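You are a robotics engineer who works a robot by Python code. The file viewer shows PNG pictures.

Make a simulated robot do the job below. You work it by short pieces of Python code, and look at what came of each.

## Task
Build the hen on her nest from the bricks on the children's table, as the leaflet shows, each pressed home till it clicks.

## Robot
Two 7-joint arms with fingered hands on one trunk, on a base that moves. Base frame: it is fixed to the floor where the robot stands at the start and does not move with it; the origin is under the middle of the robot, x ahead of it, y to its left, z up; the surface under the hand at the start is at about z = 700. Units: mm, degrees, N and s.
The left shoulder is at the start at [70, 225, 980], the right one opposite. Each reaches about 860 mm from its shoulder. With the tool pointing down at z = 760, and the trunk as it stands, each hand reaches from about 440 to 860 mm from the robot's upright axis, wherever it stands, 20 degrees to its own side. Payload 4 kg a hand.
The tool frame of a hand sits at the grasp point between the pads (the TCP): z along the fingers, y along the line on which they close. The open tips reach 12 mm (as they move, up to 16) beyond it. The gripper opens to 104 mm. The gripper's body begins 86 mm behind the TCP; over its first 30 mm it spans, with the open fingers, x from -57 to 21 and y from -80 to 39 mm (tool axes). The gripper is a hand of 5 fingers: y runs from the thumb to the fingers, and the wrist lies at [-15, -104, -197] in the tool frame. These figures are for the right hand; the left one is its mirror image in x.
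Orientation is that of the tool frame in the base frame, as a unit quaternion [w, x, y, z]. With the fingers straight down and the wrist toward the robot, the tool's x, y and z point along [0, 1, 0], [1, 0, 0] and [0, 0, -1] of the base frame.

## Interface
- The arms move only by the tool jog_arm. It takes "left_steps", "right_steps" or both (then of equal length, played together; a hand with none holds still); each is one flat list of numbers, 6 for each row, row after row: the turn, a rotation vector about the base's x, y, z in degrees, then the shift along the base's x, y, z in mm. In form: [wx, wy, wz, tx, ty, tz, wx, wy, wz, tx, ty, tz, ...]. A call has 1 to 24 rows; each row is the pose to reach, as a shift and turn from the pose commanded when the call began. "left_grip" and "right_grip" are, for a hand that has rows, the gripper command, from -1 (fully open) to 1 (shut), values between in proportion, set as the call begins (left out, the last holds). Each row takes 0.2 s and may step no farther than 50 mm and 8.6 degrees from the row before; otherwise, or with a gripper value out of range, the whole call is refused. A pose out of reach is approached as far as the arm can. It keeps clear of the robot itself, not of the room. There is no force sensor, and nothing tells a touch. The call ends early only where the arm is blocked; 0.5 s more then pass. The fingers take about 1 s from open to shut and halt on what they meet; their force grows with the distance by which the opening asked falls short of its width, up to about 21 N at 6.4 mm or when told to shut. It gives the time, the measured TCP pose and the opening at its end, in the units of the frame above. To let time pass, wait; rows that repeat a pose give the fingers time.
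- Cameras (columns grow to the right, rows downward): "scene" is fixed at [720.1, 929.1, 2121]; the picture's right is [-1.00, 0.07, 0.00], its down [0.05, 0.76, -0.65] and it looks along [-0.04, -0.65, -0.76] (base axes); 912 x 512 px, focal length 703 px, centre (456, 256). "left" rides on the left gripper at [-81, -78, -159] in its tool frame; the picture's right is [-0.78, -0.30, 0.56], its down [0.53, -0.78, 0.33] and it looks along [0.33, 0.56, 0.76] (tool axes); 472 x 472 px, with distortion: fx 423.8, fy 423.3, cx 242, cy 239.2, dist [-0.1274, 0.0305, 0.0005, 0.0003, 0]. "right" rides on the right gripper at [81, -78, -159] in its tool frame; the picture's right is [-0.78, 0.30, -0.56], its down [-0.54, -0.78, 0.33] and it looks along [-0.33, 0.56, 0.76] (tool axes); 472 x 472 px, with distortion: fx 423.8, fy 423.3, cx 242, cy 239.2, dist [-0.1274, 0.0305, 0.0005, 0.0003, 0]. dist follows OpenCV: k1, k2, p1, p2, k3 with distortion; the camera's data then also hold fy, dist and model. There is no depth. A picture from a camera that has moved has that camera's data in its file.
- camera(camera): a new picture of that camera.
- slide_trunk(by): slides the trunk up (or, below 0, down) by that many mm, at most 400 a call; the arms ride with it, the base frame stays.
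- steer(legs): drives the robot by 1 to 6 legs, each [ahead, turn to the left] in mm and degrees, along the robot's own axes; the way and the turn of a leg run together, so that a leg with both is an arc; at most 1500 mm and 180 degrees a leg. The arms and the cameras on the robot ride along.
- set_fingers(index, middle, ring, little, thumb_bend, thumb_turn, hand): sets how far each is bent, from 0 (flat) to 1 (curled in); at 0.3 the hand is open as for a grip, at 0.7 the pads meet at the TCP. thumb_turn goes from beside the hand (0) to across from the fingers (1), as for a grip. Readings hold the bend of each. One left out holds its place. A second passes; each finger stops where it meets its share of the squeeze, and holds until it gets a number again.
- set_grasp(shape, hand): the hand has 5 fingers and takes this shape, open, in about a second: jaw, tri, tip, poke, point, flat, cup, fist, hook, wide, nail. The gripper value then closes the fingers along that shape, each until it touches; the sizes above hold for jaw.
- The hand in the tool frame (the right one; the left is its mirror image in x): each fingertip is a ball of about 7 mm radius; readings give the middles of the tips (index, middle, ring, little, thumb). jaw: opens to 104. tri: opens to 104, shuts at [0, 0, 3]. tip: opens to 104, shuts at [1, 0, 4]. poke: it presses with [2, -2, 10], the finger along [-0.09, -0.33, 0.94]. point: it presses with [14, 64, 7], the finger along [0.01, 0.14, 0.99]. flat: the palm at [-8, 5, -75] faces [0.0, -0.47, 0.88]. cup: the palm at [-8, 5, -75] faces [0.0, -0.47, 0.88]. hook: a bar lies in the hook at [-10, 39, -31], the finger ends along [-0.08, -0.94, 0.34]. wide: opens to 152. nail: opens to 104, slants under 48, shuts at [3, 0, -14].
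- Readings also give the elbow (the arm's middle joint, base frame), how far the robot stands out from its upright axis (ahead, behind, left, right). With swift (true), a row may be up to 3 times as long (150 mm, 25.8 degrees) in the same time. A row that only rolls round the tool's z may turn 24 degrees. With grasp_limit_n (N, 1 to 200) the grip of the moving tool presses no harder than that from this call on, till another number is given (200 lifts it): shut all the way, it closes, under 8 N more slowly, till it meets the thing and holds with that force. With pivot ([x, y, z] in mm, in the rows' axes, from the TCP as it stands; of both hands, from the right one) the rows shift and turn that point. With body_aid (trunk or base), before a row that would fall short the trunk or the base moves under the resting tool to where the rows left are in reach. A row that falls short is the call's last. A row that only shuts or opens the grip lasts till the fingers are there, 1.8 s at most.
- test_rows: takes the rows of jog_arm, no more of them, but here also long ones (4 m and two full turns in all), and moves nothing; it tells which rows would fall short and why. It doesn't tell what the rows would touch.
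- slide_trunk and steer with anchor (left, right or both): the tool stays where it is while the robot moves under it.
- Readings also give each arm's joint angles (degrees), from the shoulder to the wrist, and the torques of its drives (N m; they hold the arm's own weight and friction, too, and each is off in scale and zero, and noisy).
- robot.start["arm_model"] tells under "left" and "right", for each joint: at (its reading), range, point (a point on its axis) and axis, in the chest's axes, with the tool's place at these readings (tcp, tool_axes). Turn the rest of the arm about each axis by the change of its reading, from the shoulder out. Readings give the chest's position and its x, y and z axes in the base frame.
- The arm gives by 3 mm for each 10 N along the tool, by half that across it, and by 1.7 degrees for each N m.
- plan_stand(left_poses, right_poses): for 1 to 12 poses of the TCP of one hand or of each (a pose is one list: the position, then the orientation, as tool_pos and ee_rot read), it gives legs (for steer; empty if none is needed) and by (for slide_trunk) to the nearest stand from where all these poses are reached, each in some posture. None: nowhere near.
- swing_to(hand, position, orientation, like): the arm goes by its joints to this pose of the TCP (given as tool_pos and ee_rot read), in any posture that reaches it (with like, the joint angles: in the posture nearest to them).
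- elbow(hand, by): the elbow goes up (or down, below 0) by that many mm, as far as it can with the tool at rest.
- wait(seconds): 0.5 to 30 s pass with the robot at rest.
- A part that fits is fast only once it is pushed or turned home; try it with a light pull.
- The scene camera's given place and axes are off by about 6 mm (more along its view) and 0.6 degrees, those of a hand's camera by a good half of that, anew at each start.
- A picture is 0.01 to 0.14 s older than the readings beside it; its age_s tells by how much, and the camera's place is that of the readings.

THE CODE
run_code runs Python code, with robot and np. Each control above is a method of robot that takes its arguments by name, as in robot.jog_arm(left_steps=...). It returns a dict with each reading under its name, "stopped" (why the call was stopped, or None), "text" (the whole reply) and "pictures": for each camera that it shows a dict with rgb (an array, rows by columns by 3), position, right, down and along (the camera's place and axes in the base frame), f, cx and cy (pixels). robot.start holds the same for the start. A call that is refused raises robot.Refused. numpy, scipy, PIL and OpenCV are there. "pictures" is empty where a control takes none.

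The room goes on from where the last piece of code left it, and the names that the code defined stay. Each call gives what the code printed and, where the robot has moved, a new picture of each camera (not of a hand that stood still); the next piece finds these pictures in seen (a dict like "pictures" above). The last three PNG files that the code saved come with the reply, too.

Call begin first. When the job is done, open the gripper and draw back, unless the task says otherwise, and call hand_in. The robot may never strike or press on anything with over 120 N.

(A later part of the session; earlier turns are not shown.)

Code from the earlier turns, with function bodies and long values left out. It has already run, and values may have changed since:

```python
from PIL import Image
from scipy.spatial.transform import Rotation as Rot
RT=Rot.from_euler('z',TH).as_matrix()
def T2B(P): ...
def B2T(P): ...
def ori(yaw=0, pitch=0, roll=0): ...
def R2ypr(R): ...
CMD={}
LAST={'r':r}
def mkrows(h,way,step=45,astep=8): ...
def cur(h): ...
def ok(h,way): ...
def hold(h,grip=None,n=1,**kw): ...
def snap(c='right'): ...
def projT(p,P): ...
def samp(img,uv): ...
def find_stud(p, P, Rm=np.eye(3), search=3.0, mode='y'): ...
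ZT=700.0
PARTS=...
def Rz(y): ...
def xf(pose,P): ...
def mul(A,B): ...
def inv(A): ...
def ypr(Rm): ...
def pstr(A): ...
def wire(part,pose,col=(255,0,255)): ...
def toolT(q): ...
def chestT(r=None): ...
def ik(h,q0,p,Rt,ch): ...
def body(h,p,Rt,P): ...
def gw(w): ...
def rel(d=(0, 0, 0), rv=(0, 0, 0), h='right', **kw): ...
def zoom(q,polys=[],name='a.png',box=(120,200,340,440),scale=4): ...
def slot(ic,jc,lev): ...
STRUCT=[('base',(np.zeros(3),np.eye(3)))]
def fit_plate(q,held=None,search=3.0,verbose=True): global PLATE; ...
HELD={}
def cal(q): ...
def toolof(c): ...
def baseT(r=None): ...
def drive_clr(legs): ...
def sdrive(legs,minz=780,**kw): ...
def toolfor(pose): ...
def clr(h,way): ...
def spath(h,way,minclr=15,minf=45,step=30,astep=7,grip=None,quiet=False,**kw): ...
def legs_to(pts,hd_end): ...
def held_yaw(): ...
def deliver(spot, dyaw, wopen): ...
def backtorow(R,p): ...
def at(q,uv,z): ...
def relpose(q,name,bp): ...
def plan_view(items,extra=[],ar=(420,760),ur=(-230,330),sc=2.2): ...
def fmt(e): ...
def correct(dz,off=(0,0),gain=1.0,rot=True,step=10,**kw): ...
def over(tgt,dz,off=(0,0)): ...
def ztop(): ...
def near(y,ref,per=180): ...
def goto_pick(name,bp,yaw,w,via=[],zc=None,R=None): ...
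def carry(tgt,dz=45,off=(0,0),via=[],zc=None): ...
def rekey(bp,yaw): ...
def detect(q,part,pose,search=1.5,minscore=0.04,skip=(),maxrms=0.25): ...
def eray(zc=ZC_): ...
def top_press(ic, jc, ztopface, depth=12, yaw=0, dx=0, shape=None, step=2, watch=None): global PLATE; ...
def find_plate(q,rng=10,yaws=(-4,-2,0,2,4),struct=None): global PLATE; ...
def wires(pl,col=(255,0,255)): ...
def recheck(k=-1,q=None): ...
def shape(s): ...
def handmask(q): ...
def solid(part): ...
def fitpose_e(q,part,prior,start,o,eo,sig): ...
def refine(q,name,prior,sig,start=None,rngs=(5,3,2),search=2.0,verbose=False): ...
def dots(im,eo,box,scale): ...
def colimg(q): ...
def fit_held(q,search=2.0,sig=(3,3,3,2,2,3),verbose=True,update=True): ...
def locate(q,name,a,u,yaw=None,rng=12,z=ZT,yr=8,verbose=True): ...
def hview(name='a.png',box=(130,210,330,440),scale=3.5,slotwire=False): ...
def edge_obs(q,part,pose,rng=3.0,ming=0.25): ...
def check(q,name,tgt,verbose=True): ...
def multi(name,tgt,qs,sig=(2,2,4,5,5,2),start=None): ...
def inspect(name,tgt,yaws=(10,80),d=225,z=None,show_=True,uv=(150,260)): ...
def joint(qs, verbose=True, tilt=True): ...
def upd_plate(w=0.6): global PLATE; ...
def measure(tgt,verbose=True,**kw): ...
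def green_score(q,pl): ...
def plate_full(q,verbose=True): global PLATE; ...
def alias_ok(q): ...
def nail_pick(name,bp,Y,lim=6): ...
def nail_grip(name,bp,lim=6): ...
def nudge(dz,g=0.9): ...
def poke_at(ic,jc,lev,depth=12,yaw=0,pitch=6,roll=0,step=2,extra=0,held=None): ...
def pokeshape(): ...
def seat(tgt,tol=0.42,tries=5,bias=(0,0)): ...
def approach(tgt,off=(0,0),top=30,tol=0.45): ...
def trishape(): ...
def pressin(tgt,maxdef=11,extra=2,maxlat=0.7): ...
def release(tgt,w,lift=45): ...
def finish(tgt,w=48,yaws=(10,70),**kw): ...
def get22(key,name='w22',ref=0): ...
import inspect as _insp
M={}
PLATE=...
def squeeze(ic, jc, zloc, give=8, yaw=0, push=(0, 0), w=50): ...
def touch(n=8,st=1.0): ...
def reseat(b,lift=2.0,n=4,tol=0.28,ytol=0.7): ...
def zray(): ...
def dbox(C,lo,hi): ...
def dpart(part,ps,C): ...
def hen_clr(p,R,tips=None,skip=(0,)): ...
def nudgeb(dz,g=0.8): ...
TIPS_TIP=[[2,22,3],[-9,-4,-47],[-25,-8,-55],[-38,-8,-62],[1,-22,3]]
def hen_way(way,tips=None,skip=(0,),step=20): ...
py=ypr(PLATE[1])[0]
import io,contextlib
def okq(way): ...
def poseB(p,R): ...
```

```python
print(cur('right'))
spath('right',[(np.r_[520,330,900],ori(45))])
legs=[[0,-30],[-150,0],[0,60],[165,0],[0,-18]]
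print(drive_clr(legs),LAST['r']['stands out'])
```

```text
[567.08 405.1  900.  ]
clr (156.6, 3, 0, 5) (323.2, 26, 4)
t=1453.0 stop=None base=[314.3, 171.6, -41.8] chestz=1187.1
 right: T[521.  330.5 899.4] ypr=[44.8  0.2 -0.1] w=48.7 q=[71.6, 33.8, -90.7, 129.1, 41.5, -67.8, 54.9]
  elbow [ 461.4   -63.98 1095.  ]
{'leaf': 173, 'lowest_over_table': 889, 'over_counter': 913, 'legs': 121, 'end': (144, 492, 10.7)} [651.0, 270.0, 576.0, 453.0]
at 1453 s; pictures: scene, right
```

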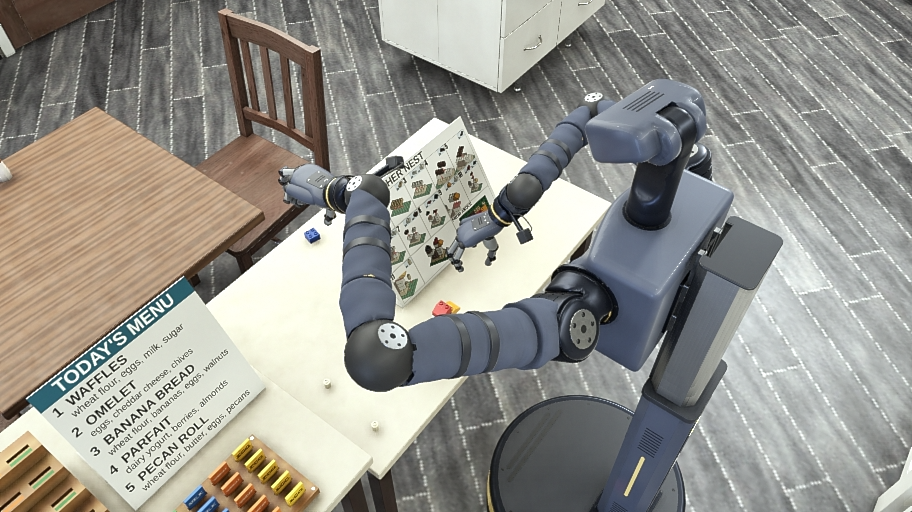

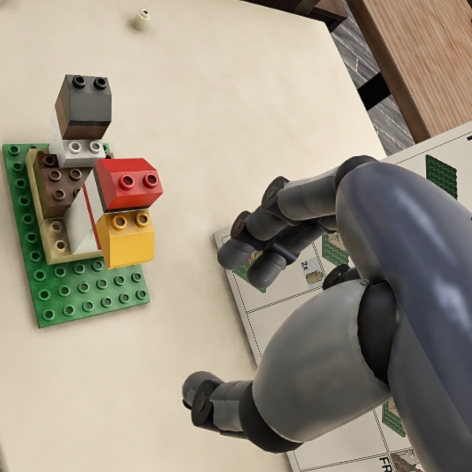

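```python
r=sdrive([[0,-30],[-150,0],[0,60],[148,0],[0,-18]],minz=880)
print(baseT(),cur('right'),R2ypr(CMD['right'][1]))
q=cal(snap()); pl=fit_plate(q); print(pl[0],ypr(pl[1]),alias_ok(q))
```

```text
{'leaf': 173, 'lowest_over_table': 889, 'over_counter': 1151, 'legs': 137, 'end': (129, 484, 10.7)}
stop None base T [130.27 479.09] hd 9.8
(array([130.27, 479.09,   0.  ]), 9.8) [516.72 555.21 898.8 ] [55.94  0.16 -0.02]
 plate [533.89 450.88 700.68] ypr[-2.86  0.07 -0.25] n=9 rms=0.17
[533.89 450.88 700.68] [-2.86  0.07 -0.25] True
at 1461 s; pictures: scene, right, left
```

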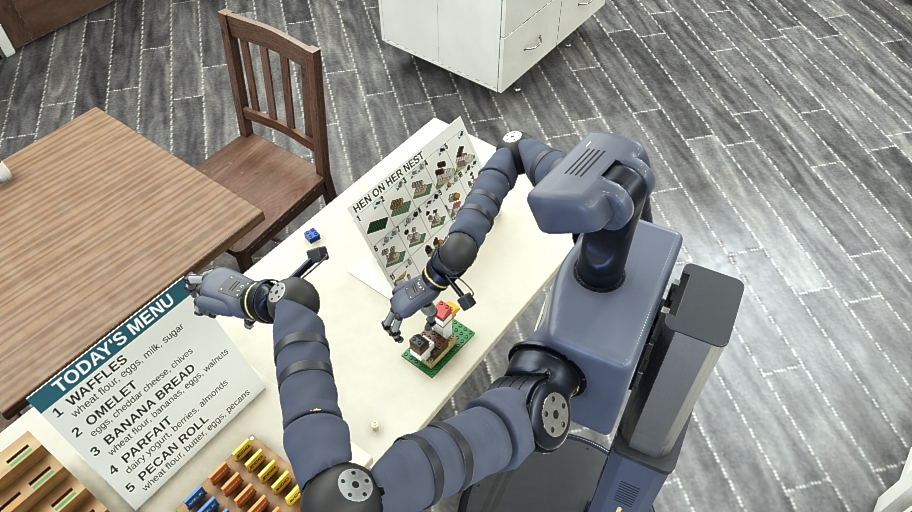

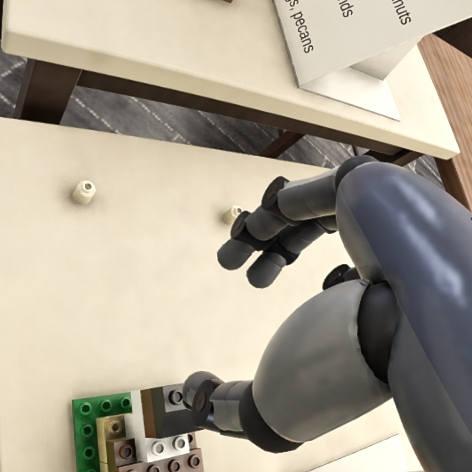

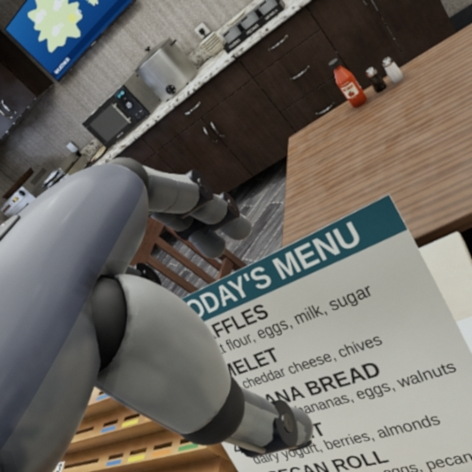

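```python
print(at(q,(88,186),723.7))
shape('tip'); r=hold('right',gw(34)); print(r['right_fingertips'],r['right_width'])
for nm,E in (('egg2',(514,703)),('egg1',(672,689))):
    for rl in (0,36):
      for yaw in (-30,-10,10,30):
        R=ori(yaw,0,rl); way=[(np.r_[520,580,900],R),(np.r_[E[0],E[1]-20,860],R),(np.r_[E,780],R),(np.r_[E,716],R)]
        o=okq(way); print(nm,rl,yaw,o,*((clr('right',way),hen_way(way)) if o else ()))
for j,yaw in ((1,-20),(1,-10),(4,15)):
    P=xf(PLATE,slot(8,j,0)[0])+[0,0,16]; R=ori(py+yaw,0,36); way=[(np.r_[520,300,900],R),(P+[0,-70,60],R),(P+[0,0,12],R),(P,R)]
    print(j,okq(way),clr('right',way),hen_way(way))
```

```text
[514.54 704.92]
[[1.2, 20.8, 4.3], [-9.0, -4.1, -47.6], [-25.1, -7.0, -55.6], [-35.7, -8.2, -62.2], [0.7, -22.8, 3.0]] 33.0
egg2 0 -30 False
egg2 0 -10 True ((224.9, 3, 4, 21), (38.7, 15, 20)) (84.4, 'kslope', 13, 2, 0)
egg2 0 10 True ((227.1, 3, 3, 18), (44.7, 7, 15)) (84.6, 'kslope', 13, 2, 0)
egg2 0 30 True ((230.4, 26, 7, 16), (26.3, 7, 13)) (81.0, 'rslope', 18, 23, 18)
egg2 36 -30 True ((213.0, 3, 5, 24), (42.0, 2, 23)) (68.5, 'kslope', 13, 3, 20)
egg2 36 -10 True ((207.0, 3, 6, 22), (58.3, 2, 18)) (65.5, 'b22', 12, 8, 24)
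egg2 36 10 True ((198.4, 3, 7, 20), (51.9, 0, 16)) (47.7, 'kslope', 13, 14, 22)
egg2 36 30 True ((196.9, 3, 5, 18), (36.4, 0, 17)) (14.5, 'rslope', 18, 20, 20)
egg1 0 -30 False
egg1 0 -10 True ((192.2, 3, 14, 24), (50.5, 15, 23)) (84.4, 'kslope', 13, 2, 0)
egg1 0 10 True ((198.1, 3, 10, 21), (58.7, 7, 18)) (84.6, 'kslope', 13, 2, 0)
egg1 0 30 True ((192.7, 21, 18, 19), (40.3, 7, 16)) (78.4, 'rslope', 18, 22, 22)
egg1 36 -30 True ((170.5, 3, 26, 27), (56.0, 2, 26)) (31.2, 'rslope', 18, 22, 30)
egg1 36 -10 True ((164.1, 3, 15, 25), (72.3, 2, 21)) (12.7, 'rslope', 18, 21, 28)
egg1 36 10 True ((144.8, 19, 22, 23), (65.9, 0, 19)) (10.9, 'rslope', 18, 20, 26)
egg1 36 30 True ((101.0, 19, 20, 21), (50.4, 0, 20)) (38.5, 'rslope', 18, 20, 24)
1 False ((103.0, 6, 20, 21), (119.4, 18, 20)) (11.4, 'tan', 1, 2, 25)
1 False ((98.3, 6, 20, 21), (113.1, 18, 20)) (10.0, 'oslope', 15, 5, 24)
4 True ((45.3, 3, 21, 22), (102.3, 18, 21)) (11.4, 'tan', 1, -2, 25)
at 1463 s; pictures: scene, right
```

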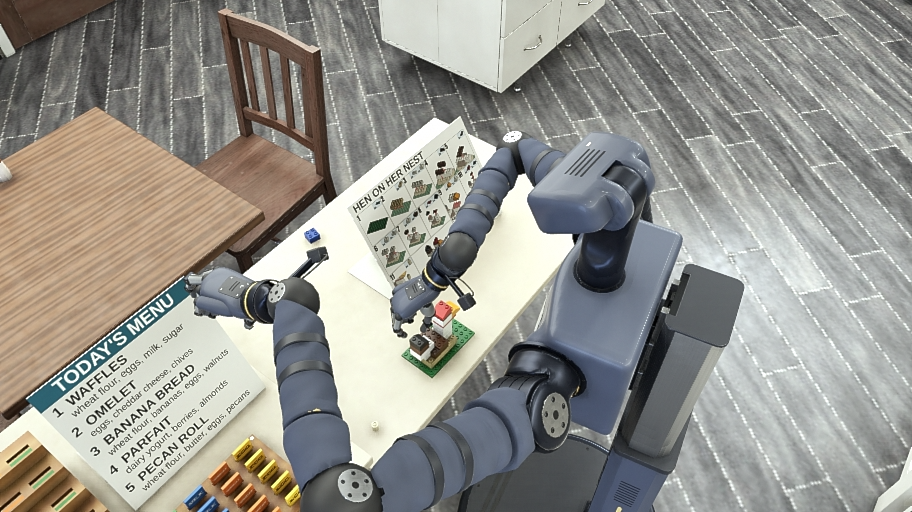

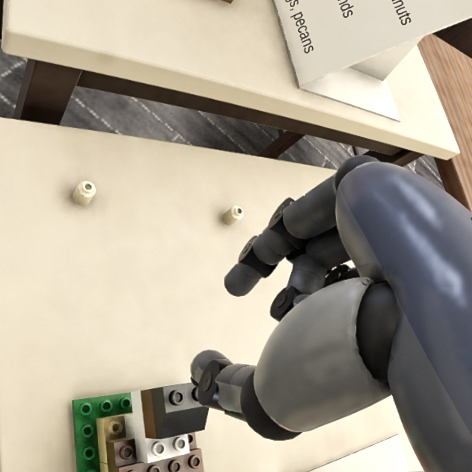

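```python
def go(way,hmin=25,minf=40,skip=(0,),**kw):
    hc=hen_way(way,skip=skip)
    if hc[0]<hmin: print('hen',hc); raise RuntimeError('hen too close')
    return spath('right',way,minf=minf,quiet=True,**kw)
RE=ori(-10,0,36)
go([(np.r_[520,580,900],RE),(np.r_[514,680,850],RE),(np.r_[514,690,770],RE)],step=20)
q=cal(snap()); c=projT(q,np.r_[514.5,705,712])[0].astype(int); print(c, B2T(LAST['r']['right_elbow']))
bp=(np.r_[514.5,705,700],np.eye(3)); box=(c[0]-35,c[1]-35,c[0]+35,c[1]+35)
Image.fromarray(np.hstack([zoom(q,[],None,box,9),zoom(q,wire(PARTS['egg'],bp),None,box,9)])).save('a.png')
```

```text
[208 362] [437.25 277.18 920.5 ]
at 1469 s; pictures: scene, right, a.png
```

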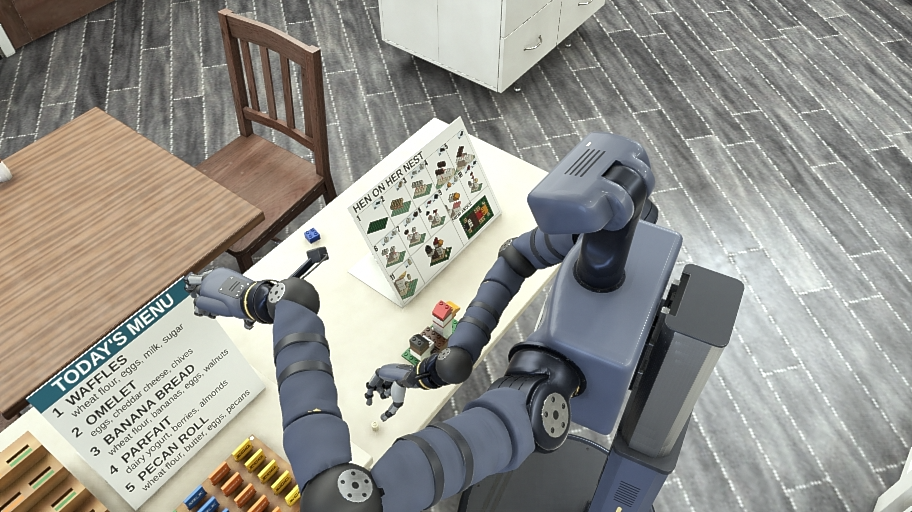

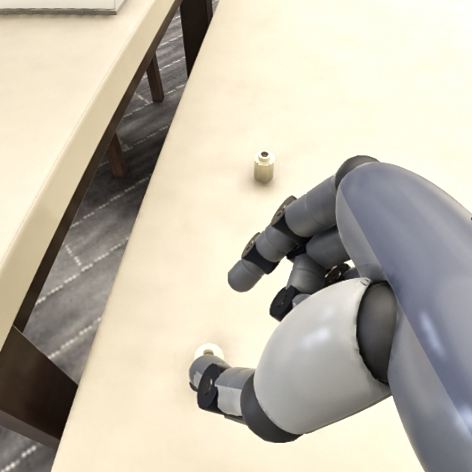

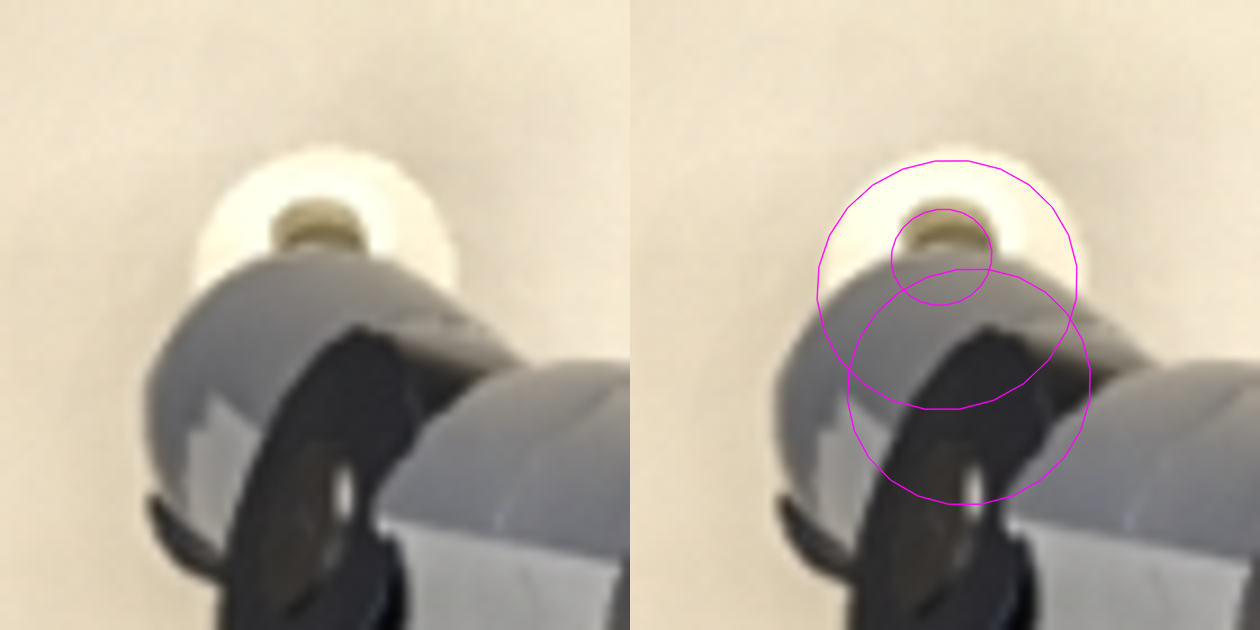

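```python
def egg_loc(q,xy,z=ZT,search=3):
    P=np.r_[xy,z+23.7]; d=find_stud(q,P,np.eye(3),search,'y'); p=at(q,d['uv'],z+23.7); print('  egg',p,'score',round(d['score'],2),'r',round(d['r'],2),'rms',round(d['rms'],2)); return p
go([(np.r_[516,703,742],RE)],step=10)
q=cal(snap()); E=egg_loc(q,(515.5,704.5)); bp=(np.r_[E,700],np.eye(3)); c=projT(q,np.r_[E,712])[0].astype(int); box=(c[0]-35,c[1]-35,c[0]+35,c[1]+35)
Image.fromarray(np.hstack([zoom(q,[],None,box,9),zoom(q,wire(PARTS['egg'],bp),None,box,9)])).save('a.png')
print(toolT(q)[0],LAST['r']['right_fingertips'],q['tips'])
```

```text
egg [515.68 705.25] score 0.22 r 2.98 rms 0.06
[516.33 705.44 743.38] [[-0.3, 23.9, 4.3], [-9.5, -4.0, -46.9], [-25.5, -7.0, -55.3], [-35.6, -8.3, -60.9], [0.2, -24.7, 3.1]] [[ -0.3  23.9   4.3]
 [ -9.5  -4.  -46.9]
 [-25.5  -7.  -55.3]
 [-35.6  -8.3 -60.9]
 [  0.2 -24.7   3.1]]
at 1470 s; pictures: scene, right, a.png
```

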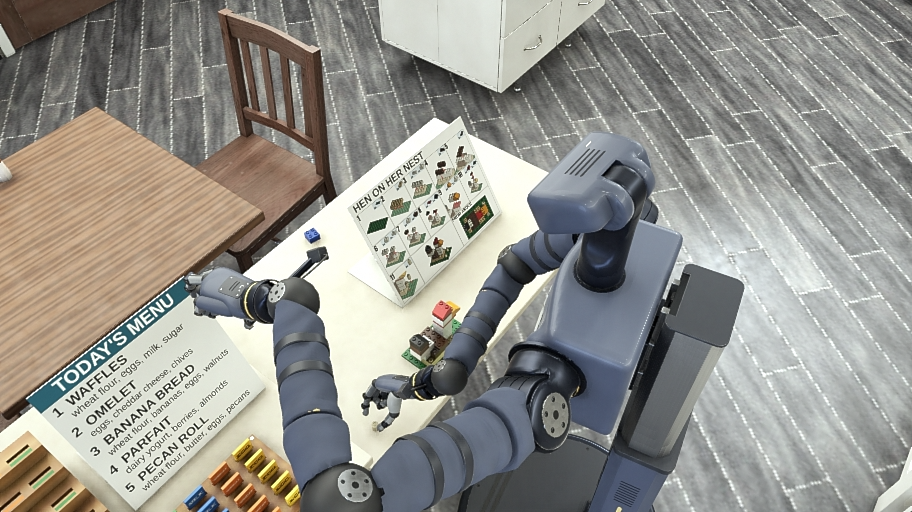

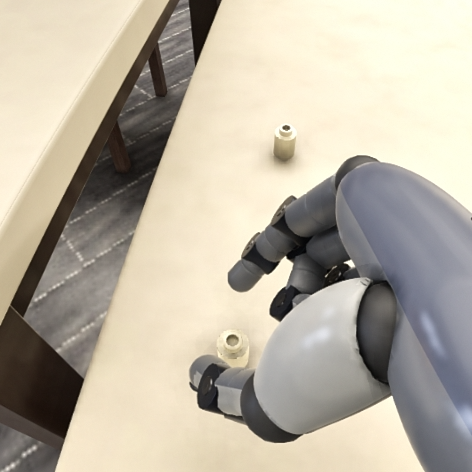

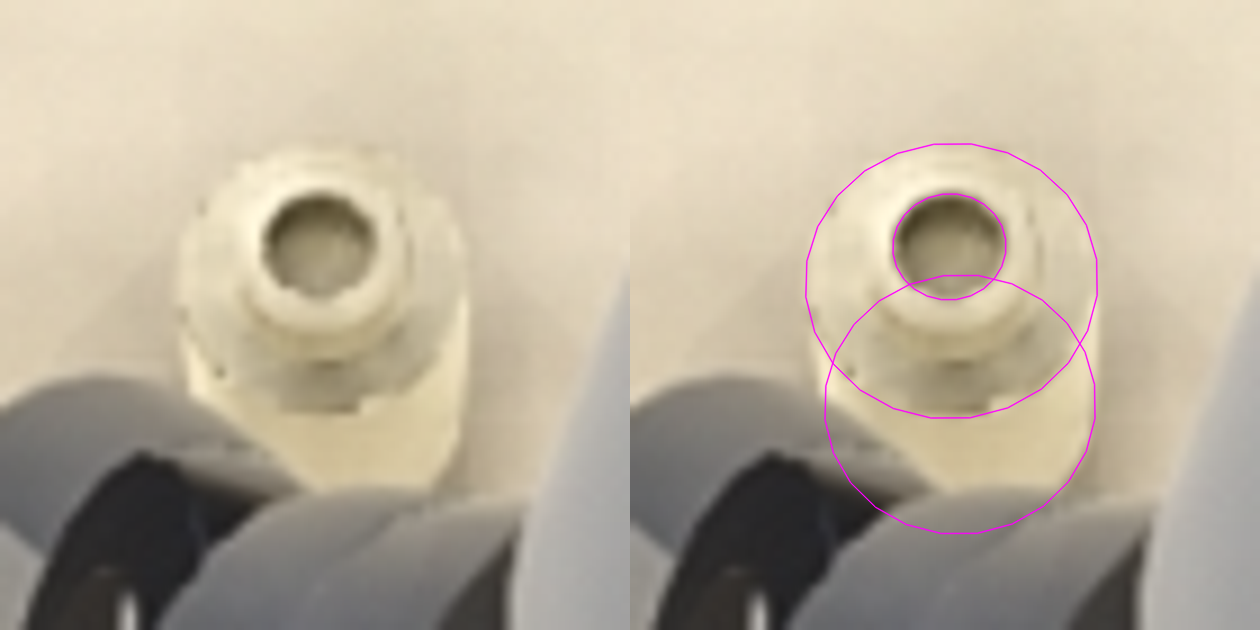

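```python
G=np.array([0.8,-0.8,3.8])
def egg_pick(E,hz=14.0,lim=8):
    for dz,st in ((14,6),(4,4),(0,2),(0,2)):
        q=cal(snap()); E=egg_loc(q,E,search=2); tl=toolT(q); d=np.r_[E,ZT+hz+dz]-xf(tl,G)
        if dz==0 and np.abs(d).max()<0.5: break
        rel(d,step=st,quiet=True)
    q=cal(snap()); E=egg_loc(q,E,search=2); tl=toolT(q); print(' tips-egg',(xf(tl,G)-np.r_[E,ZT]).round(2)); M['q0']=q
    return E
E=egg_pick(E)
q=M['q0']; bp=(np.r_[E,700],np.eye(3)); zoom(q,wire(PARTS['egg'],bp),'a.png',(170,230,330,390),4)
```

```text
egg [515.68 705.24] score 0.22 r 2.98 rms 0.06
  egg [515.51 704.58] score 0.22 r 3.02 rms 0.07
  egg [515.56 704.36] score 0.25 r 2.99 rms 0.07
  egg [515.47 704.53] score 0.25 r 2.98 rms 0.04
  egg [515.76 703.94] score 0.26 r 2.98 rms 0.06
 tips-egg [ 0.06 -0.12 13.5 ]
at 1473 s; pictures: scene, right, a.png
```

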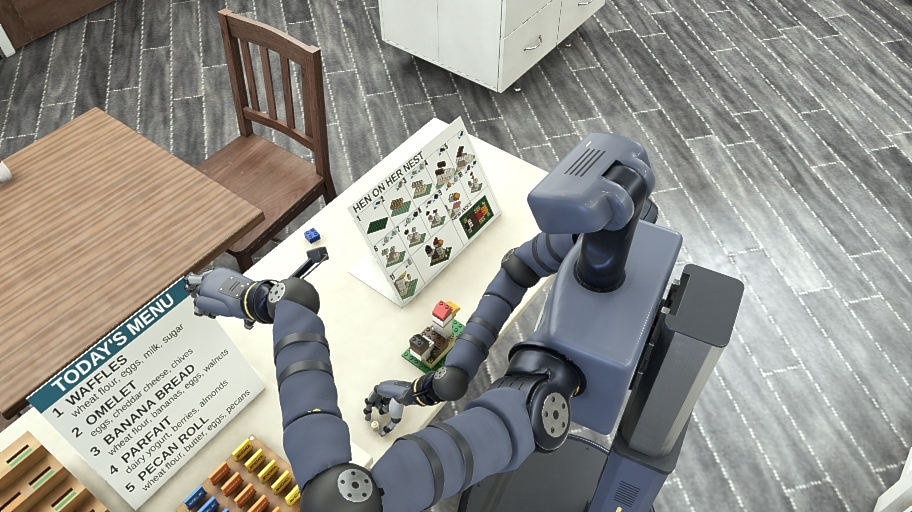

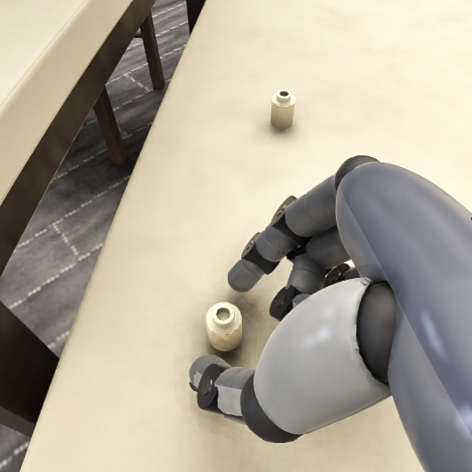

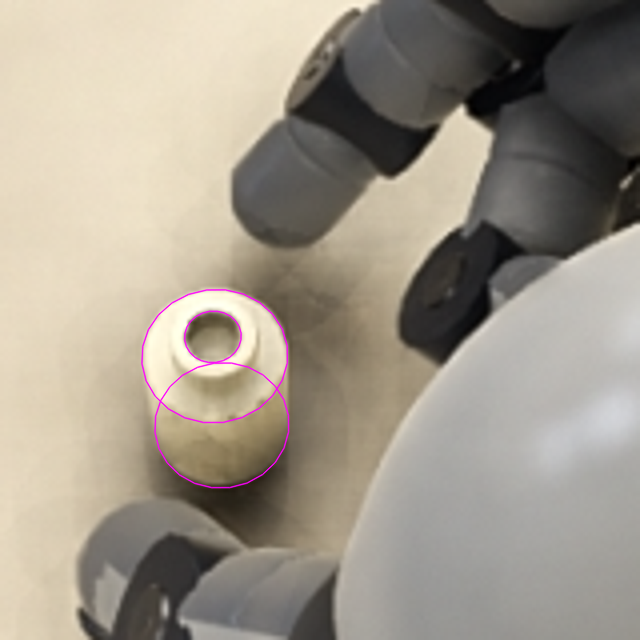

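```python
r=hold('right',1,grasp_limit_n=7); q=cal(snap()); E2=egg_loc(q,E,search=3); print(r['right_width'],np.array(r['right_fingertips'])[[0,4]].tolist())
bp=(np.r_[E2,700],np.eye(3)); tl=toolT(q); print(xf(tl,np.array(r['right_fingertips'])[[0,4]])-bp[0])
Image.fromarray(np.hstack([zoom(q,[],None,(180,265,280,375),6),zoom(q,wire(PARTS['egg'],bp),None,(180,265,280,375),6)])).save('a.png')
```

```text
egg [516.26 703.9 ] score 0.25 r 2.99 rms 0.06
12.9 [[0.8, 12.1, 4.3], [-0.5, -13.4, 2.8]]
[[ 12.51  -2.08  13.15]
 [-12.94   0.41  13.62]]
at 1475 s; pictures: scene, right, a.png
```

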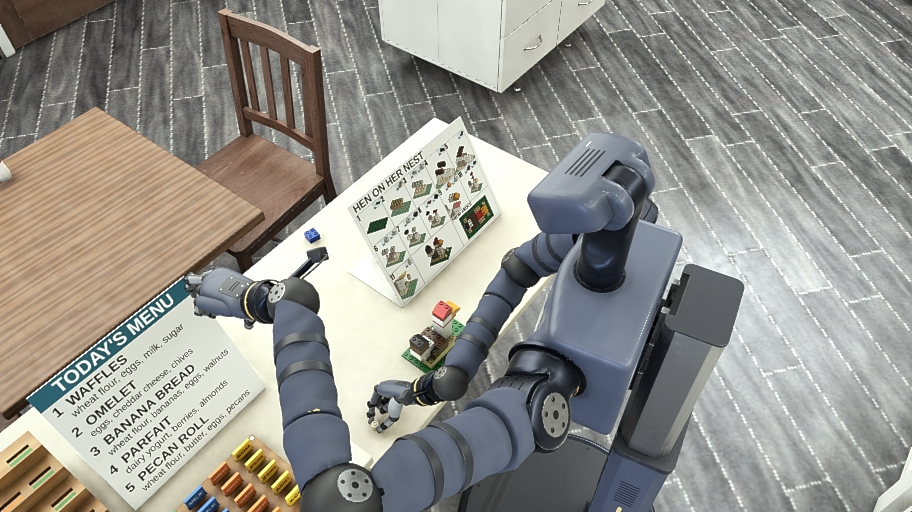

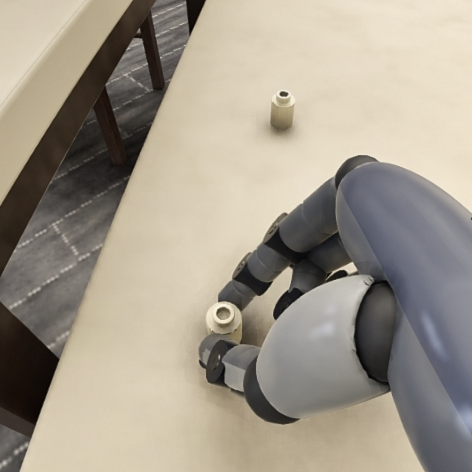

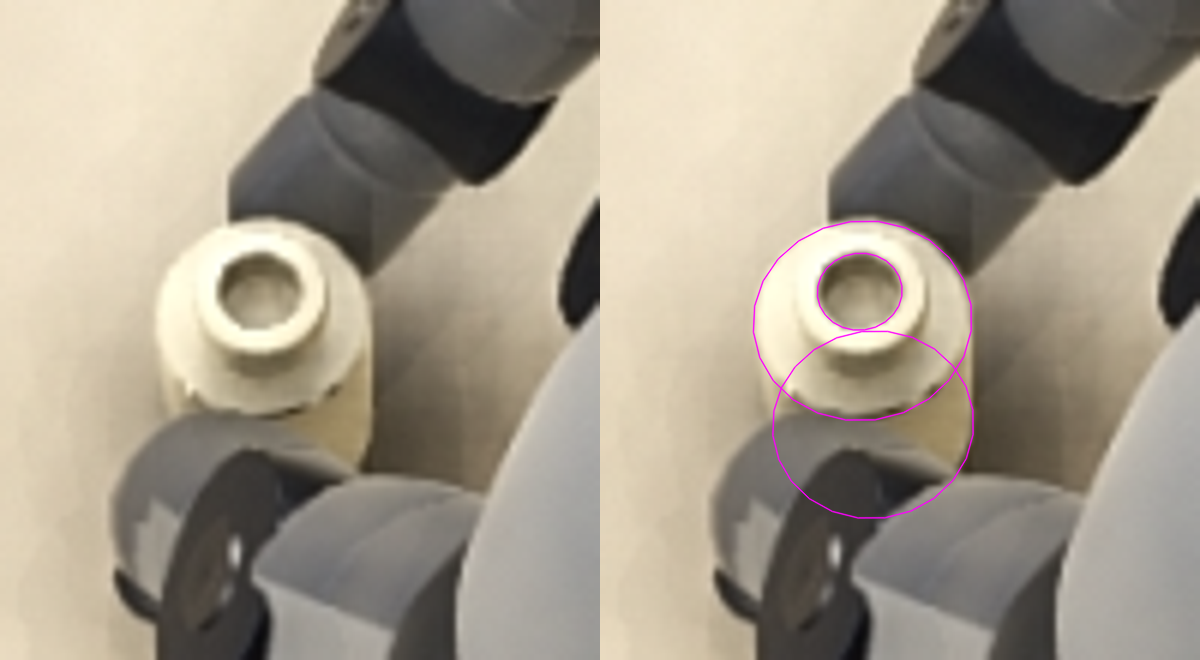

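```python
def egg_edges(q,ps,rng=1.5):
    # outline points: top rim, side silhouettes, bottom rim; (local point, uv, normal, weight)
    C=xf(inv(ps),B2T(q['position'])); a0=np.arctan2(C[1],C[0]); R_=7.8; P=[];D=[]
    da=np.arccos(R_/np.hypot(*C[:2]))
    for a in np.radians(np.arange(0,360,10)): P.append([R_*np.cos(a),R_*np.sin(a),19.2]); D.append([-np.sin(a),np.cos(a),0])
    for sg in(-1,1):
        for z in np.arange(1,17,1.3): P.append([R_*np.cos(a0+sg*da),R_*np.sin(a0+sg*da),z]); D.append([0,0,1])
    for a in a0+np.linspace(-da,da,25): P.append([R_*np.cos(a),R_*np.sin(a),0]); D.append([-np.sin(a),np.cos(a),0])
    P=np.array(P);D=np.array(D,float); uv=projT(q,xf(ps,P)); tg=projT(q,xf(ps,P+D*0.5))-uv; tg/=np.linalg.norm(tg,axis=1)[:,None]; nr=np.c_[-tg[:,1],tg[:,0]]
    p,Rt=toolof(q); th=projT(q,p+B2T(Rt@q['tips'][4]))[0]
    keep=(np.linalg.norm(uv-th,axis=1)>20.5)&(uv[:,1]<th[1]-10)
    ts=np.arange(-rng-1,rng+1.01,0.25); U=uv[:,None]+nr[:,None]*ts[None,:,None]; Gd=0
    for ch in colimg(q):
        pr=sum(samp(ch,(U+tg[:,None]*k).reshape(-1,2)) for k in(-0.6,0,0.6)).reshape(len(P),-1)/3; Gd=Gd+np.gradient(pr,0.25,axis=1)**2
    Gd=np.sqrt(Gd); out=[]
    for i in np.where(keep)[0]:
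        g=Gd[i]; k=4+g[4:-4].argmax()
        if g[k]<0.25 or k<=4 or k>=len(ts)-5: continue
        ww=np.clip(g[k-4:k+5]-0.5*g[k],0,None); t=(ww@ts[k-4:k+5])/ww.sum(); out.append((P[i],uv[i]+nr[i]*t,nr[i],min(1,g[k])))
    return out
def egg_fit(q,prior,sig):
    ps=prior
    for it in range(3):
        d=find_stud(q,xf(ps,np.array([0,0,23.7])),ps[1],2.5 if it==0 else 1,'y'); o=[(0,d['uv'])]
        eo=egg_edges(q,ps) if it else []
        ps,st=fitpose_e(q,PARTS['egg'],prior,ps,o,eo,sig)
    M['eo']=eo; M['st']=st; M['suv']=d['uv']; return ps
def eview(q,ps,name='a.png',extra=[]):
    box=(180,265,280,375); Image.fromarray(np.hstack([zoom(q,[],None,box,6),dots(zoom(q,wire(PARTS['egg'],ps)+extra,None,box,6),M['eo'],np.array(box),6)])).save(name)
f=egg_fit(q,bp,(2,2,0.05,4,4,0.01)); print('at 7N',pstr(f),M['st'],M['suv'])
r=hold('right',1,grasp_limit_n=12); hold('right',None,2); q=cal(snap()); f=egg_fit(q,bp,(2,2,0.05,4,4,0.01)); print('at 12N',pstr(f),M['st'],M['suv'],r['right_width'])
b0=egg_fit(q,bp,(2,2,0.05,0.01,0.01,0.01)); HELD.update(name='egg',pose=mul(inv(toolT(q)),b0),hand='right',sig=None); HP0=HELD['pose']
rel([0,0,20],step=6,quiet=True); q=cal(snap()); pr=mul(toolT(q),HP0); f=egg_fit(q,pr,(2,2,0.05,4,4,0.01)); print('lifted',pstr(pr),pstr(f),M['st'],M['suv'],LAST['r']['right_width']); eview(q,f)
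```

```text
at 7N [516.41 703.97 700.  ] ypr[-0.   -0.16  0.19] (0.1888497921799353, 51, 57) [222.79 313.06]
at 12N [516.57 704.06 700.  ] ypr[-0.   -0.23  0.06] (0.21669778460240424, 51, 56) [222.71 312.79] 12.2
lifted [517.38 704.73 719.35] ypr[-0.06  0.03 -0.01] [517.31 705.34 719.35] ypr[-0.05  0.27  1.71] (0.3372417880687758, 42, 49) [222.7  312.69] 12.2
at 1477 s; pictures: scene, right, a.png
```

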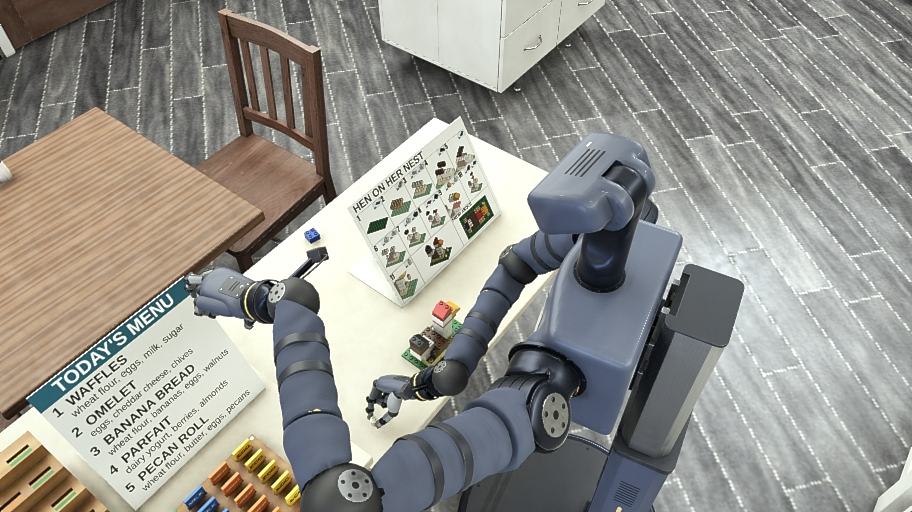

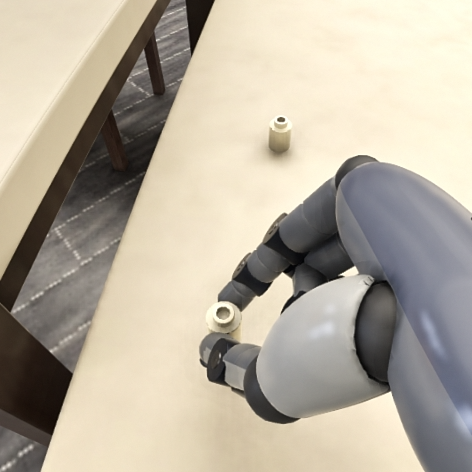

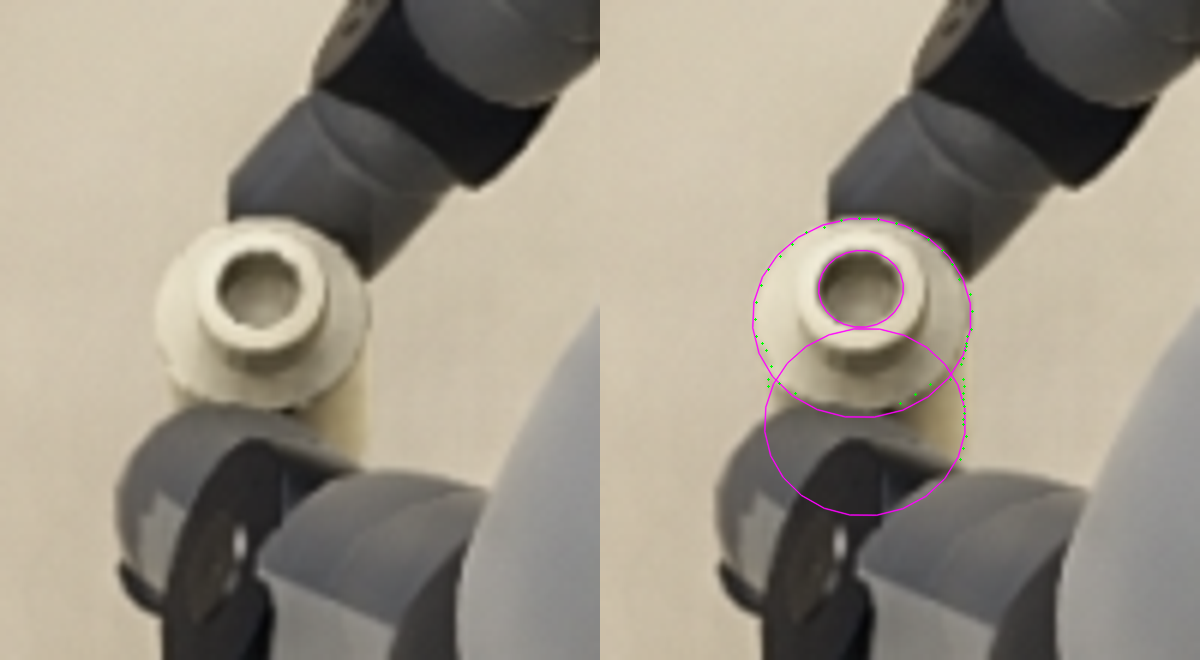

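```python
def egg_tool(tgt,dz,yaw,off=(0,0)):
    # tool pose that puts the egg upright over the seat with the given hand yaw
    T=mul(PLATE,tgt); p,R=toolfor((T[0]+T[1]@[off[0],off[1],0]+[0,0,dz],np.eye(3))); dy=ypr(PLATE[1])[0]+yaw-R2ypr(R)[0]
    return toolfor((T[0]+T[1]@[off[0],off[1],0]+[0,0,dz],Rz(dy)))
def emeasure(tgt,sig=(2,2,0.05,0.01,0.01,0.01),verbose=True):
    q=cal(snap()); tl=toolT(q); hp=egg_fit(q,mul(tl,HELD['pose']),sig); pl=fit_plate(q,(PARTS['egg'],hp),verbose=False)
    T=mul(pl,tgt); e=mul(inv(T),hp); df=tl[0]-cur('right'); ax=np.degrees(e[1][:2,2])
    M.update(q=q,hp=hp,pl=pl,T=T,e=e,df=df); upd_plate()
    if verbose: print(f" egg xy{e[0][:2].round(2)} dz={e[0][2]:.2f} lean{ax.round(1)} stud{M['suv'].round(1)} defl{df.round(1)} plate{pl[0].round(1)} {ypr(pl[1]).round(1)} ed{np.round(M['st'],2)}")
    return e
tgt=slot(8,4,0)
p1,R1=egg_tool(tgt,70,15,(0,-75)); p2,R2=egg_tool(tgt,25,15,(0,-18))
way=[(np.r_[515,690,800],None),(np.r_[515,640,890],None),(np.r_[520,480,905],ori(0,0,36)),(np.r_[525,320,895],R1),(p1,R1),(p2,R2)]
print(okq(way),clr('right',way),hen_way(way),p1,p2,R2ypr(R2))
```

```text
False ((59.9, 3, 29, 30), (64.1, 2, 0)) (34.1, 'tan', 1, -2, 37) [553.28 315.69 792.63] [555.98 372.62 747.63] [12.28 -0.03 35.84]
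at 1477 s; pictures: scene
```

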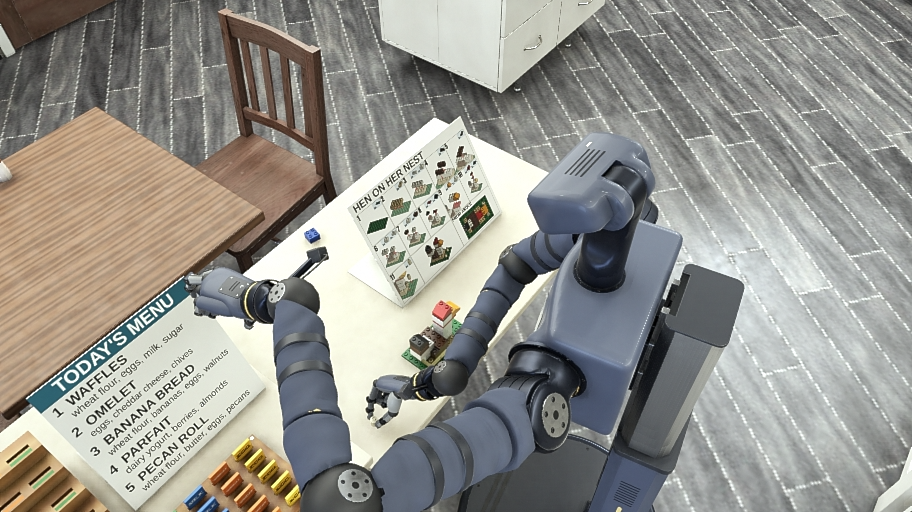

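```python
ok('right',way)
way=[(np.r_[515,690,800],None),(np.r_[540,640,885],None),(np.r_[575,480,890],ori(5,0,36)),(np.r_[580,335,885],R1),(p1,R1),(p2,R2)]
print(ok('right',way),clr('right',way),hen_way(way))
```

```text
right hand would fall short: row 4 (row 4: joint 4 at its end (1 is at the shoulder); short by 162.0 mm and 12.0 degrees; another posture of the arm reaches the last pose; with body_aid the robot looks for a place from which the rows are in reach)
right fingertips at the last pose, as now bent (base frame): [[676.0, -80.0, 746.0], [644.0, -113.0, 790.0], [633.0, -126.0, 787.0], [626.0, -137.0, 784.0], [653.0, -70.0, 747.0]]
True ((59.9, 3, 27, 28), (64.1, 2, 0)) (34.1, 'tan', 1, -2, 35)
at 1477 s; pictures: scene
```

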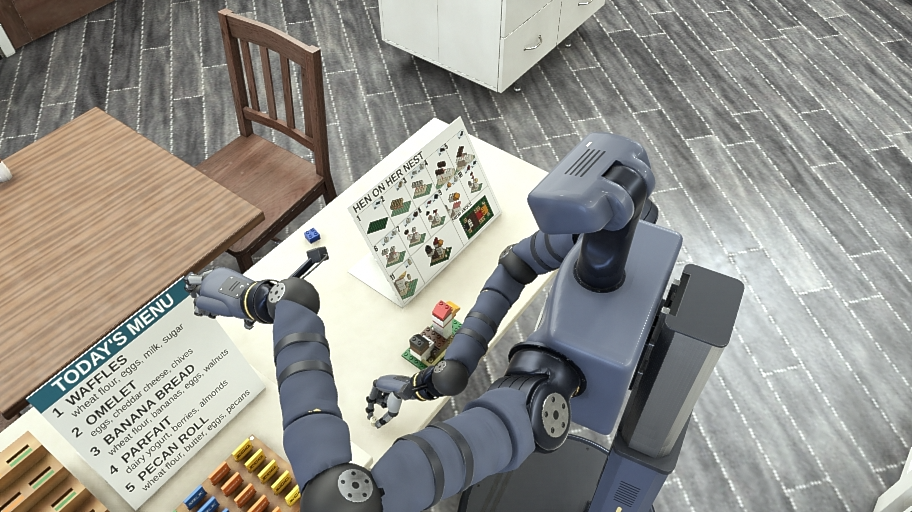

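```python
for w in way:
    hc=hen_way([w]); go([w],hmin=25,step=20); print(cur('right'),hc,B2T(LAST['r']['right_elbow']),LAST['r']['right_joint angles'])
e=emeasure(tgt); print(alias_ok(M['q'])); e=emeasure(tgt,(2,2,0.05,4,4,0.01)); eview(M['q'],M['hp'],extra=wire(PARTS['egg'],M['T'],(0,255,255))[:1])
```

```text
[515. 690. 800.] (59.3, 'kslope', 13, 8, 1) [445.35 276.47 926.2 ] [38.1, 9.0, -87.0, 106.3, -8.8, -83.2, 124.2]
[540. 640. 885.] (61.0, 'kslope', 13, 3, 1) [476.08 237.1  958.5 ] [44.6, 16.8, -80.0, 121.7, 1.5, -91.1, 118.9]
[575. 480. 890.] (51.7, 'rslope', 18, 2, 8) [ 428.58   40.82 1055.6 ] [47.6, 56.8, -75.2, 133.3, 21.4, -54.3, 103.7]
[580. 335. 885.] (42.7, 'rslope', 18, 2, 2) [ 332.83  -44.64 1155.9 ] [49.6, 85.1, -79.6, 128.2, 52.1, -20.2, 69.7]
[553.28 315.69 792.63] (56.8, 'oslope', 15, -2, 2) [ 329.32  -39.75 1124.9 ] [26.4, 81.0, -72.7, 119.9, 14.7, -9.5, 95.7]
[555.98 372.62 747.63] (34.1, 'tan', 1, -2, 3) [ 354.06   -9.28 1059.2 ] [24.7, 67.6, -73.2, 114.7, 5.0, -16.9, 100.7]
 egg xy[ -0.54 -17.17] dz=23.62 lean[-0.1 -0.4] stud[222.3 312.2] defl[-1.3  0.4 -0.8] plate[533.6 450.2 700.2] [-2.7  0.1 -0.3] ed[ 0.24 50.   51.  ]
True
 egg xy[ -0.33 -17.12] dz=23.61 lean[-0.7 -0.5] stud[222.3 312.3] defl[-1.3  0.4 -0.8] plate[533.7 450.2 700.2] [-2.7  0.1 -0.3] ed[ 0.22 50.   52.  ]
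at 1488 s; pictures: scene, right, a.png
```

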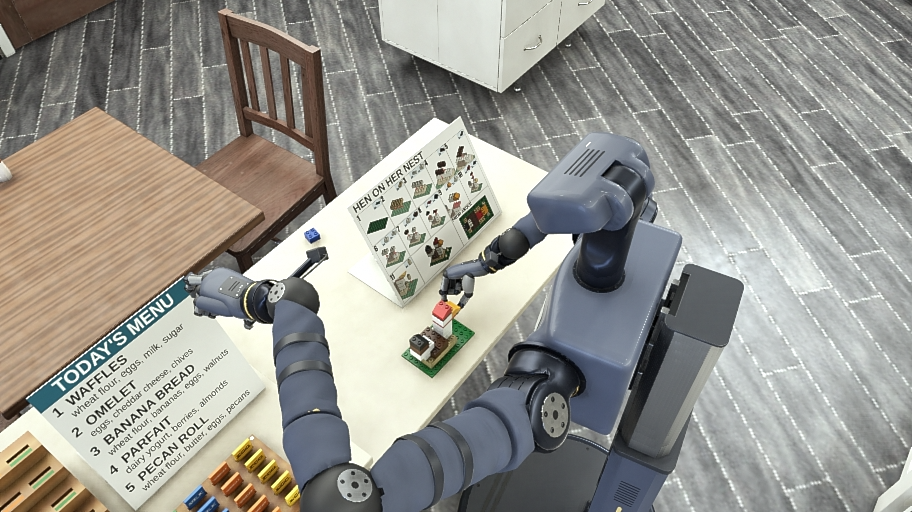

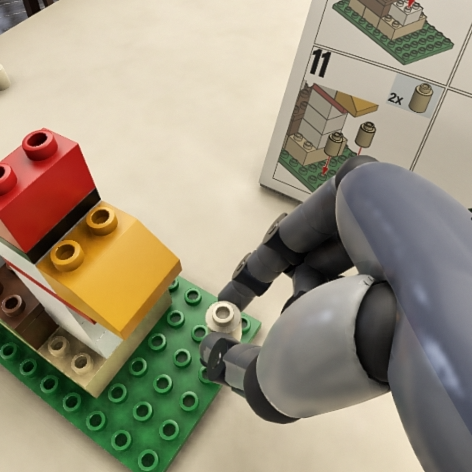

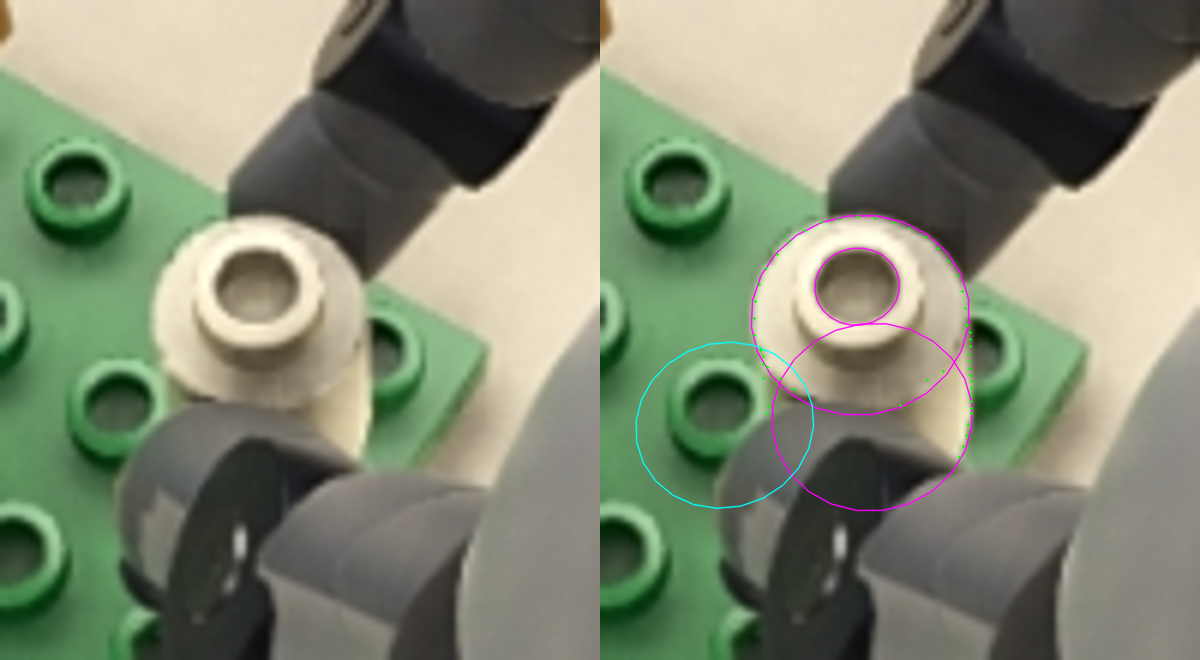

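```python
def emove(dz,g=1.0,step=4,bias=(0,0)):
    e=M['e']; rel(M['T'][1]@np.r_[-g*(e[0][:2]-np.array(bias)),0]+[0,0,dz-e[0][2]],step=step,quiet=True)
def egg_down():
    e=emeasure(tgt,verbose=False); emove(12,step=5); e=emeasure(tgt); print(hen_clr(cur('right'),CMD['right'][1]))
    emove(6.5,0.9); e=emeasure(tgt)
    for k in range(5):
        if np.hypot(*e[0][:2])<0.25: break
        emove(5.8,0.7); e=emeasure(tgt)
    M['df0']=M['df'].copy(); z=[e[0][2]]
    for k in range(6):
        er=e[0][:2]; rel(M['T'][1]@np.r_[-0.6*er*(np.hypot(*er)>0.3 and e[0][2]>4.2),0]+[0,0,-0.9],quiet=True); e=emeasure(tgt); z.append(e[0][2])
        if e[0][2]<3.7: break
egg_down(); eview(M['q'],M['hp'],extra=wire(PARTS['egg'],M['T'],(0,255,255))[:1])
```

```text
egg xy[0.06 0.97] dz=13.14 lean[-0.1 -0.5] stud[222.3 312.2] defl[0.  1.1 1. ] plate[535.1 450.2 700.9] [-2.8  0.1 -0.3] ed[ 0.26 47.   55.  ]
(14.1, 'tan', 1, [1.0, 11.0, 4.0, 8.0])
 egg xy[ 0.59 -0.87] dz=6.14 lean[-0.2 -0.4] stud[222.3 312.2] defl[-0.6 -0.2  0.4] plate[533.9 449.9 700.6] [-2.8  0.1 -0.4] ed[ 0.22 50.   52.  ]
 egg xy[ 0.39 -0.69] dz=6.13 lean[-0.1 -0.4] stud[222.3 312.2] defl[-0.4 -0.7  0.7] plate[533.9 449.9 700.6] [-2.8  0.  -0.3] ed[ 0.25 53.   54.  ]
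 egg xy[-0.24  0.02] dz=5.96 lean[-0.1 -0.4] stud[222.3 312.2] defl[ 0.9 -0.2  1.9] plate[535.5 450.1 701.6] [-2.8  0.  -0.3] ed[ 0.21 53.   57.  ]
 egg xy[-0.27  0.12] dz=4.81 lean[-0.1 -0.4] stud[222.3 312.2] defl[ 0.4 -0.3  1. ] plate[535.1 450.  700.9] [-2.8  0.  -0.3] ed[ 0.23 50.   57.  ]
 egg xy[-0.62  0.78] dz=3.86 lean[-0.1 -0.4] stud[222.3 312.2] defl[-0.1  1.   1.5] plate[535.1 450.5 701.4] [-2.8  0.  -0.4] ed[ 0.23 53.   56.  ]
 egg xy[-0.53  0.73] dz=2.88 lean[-0.1 -0.4] stud[222.3 312.3] defl[-0.1  1.   0.7] plate[534.9 450.5 700.8] [-2.7  0.  -0.3] ed[ 0.2 49.  53. ]
at 1492 s; pictures: scene, right, a.png
```

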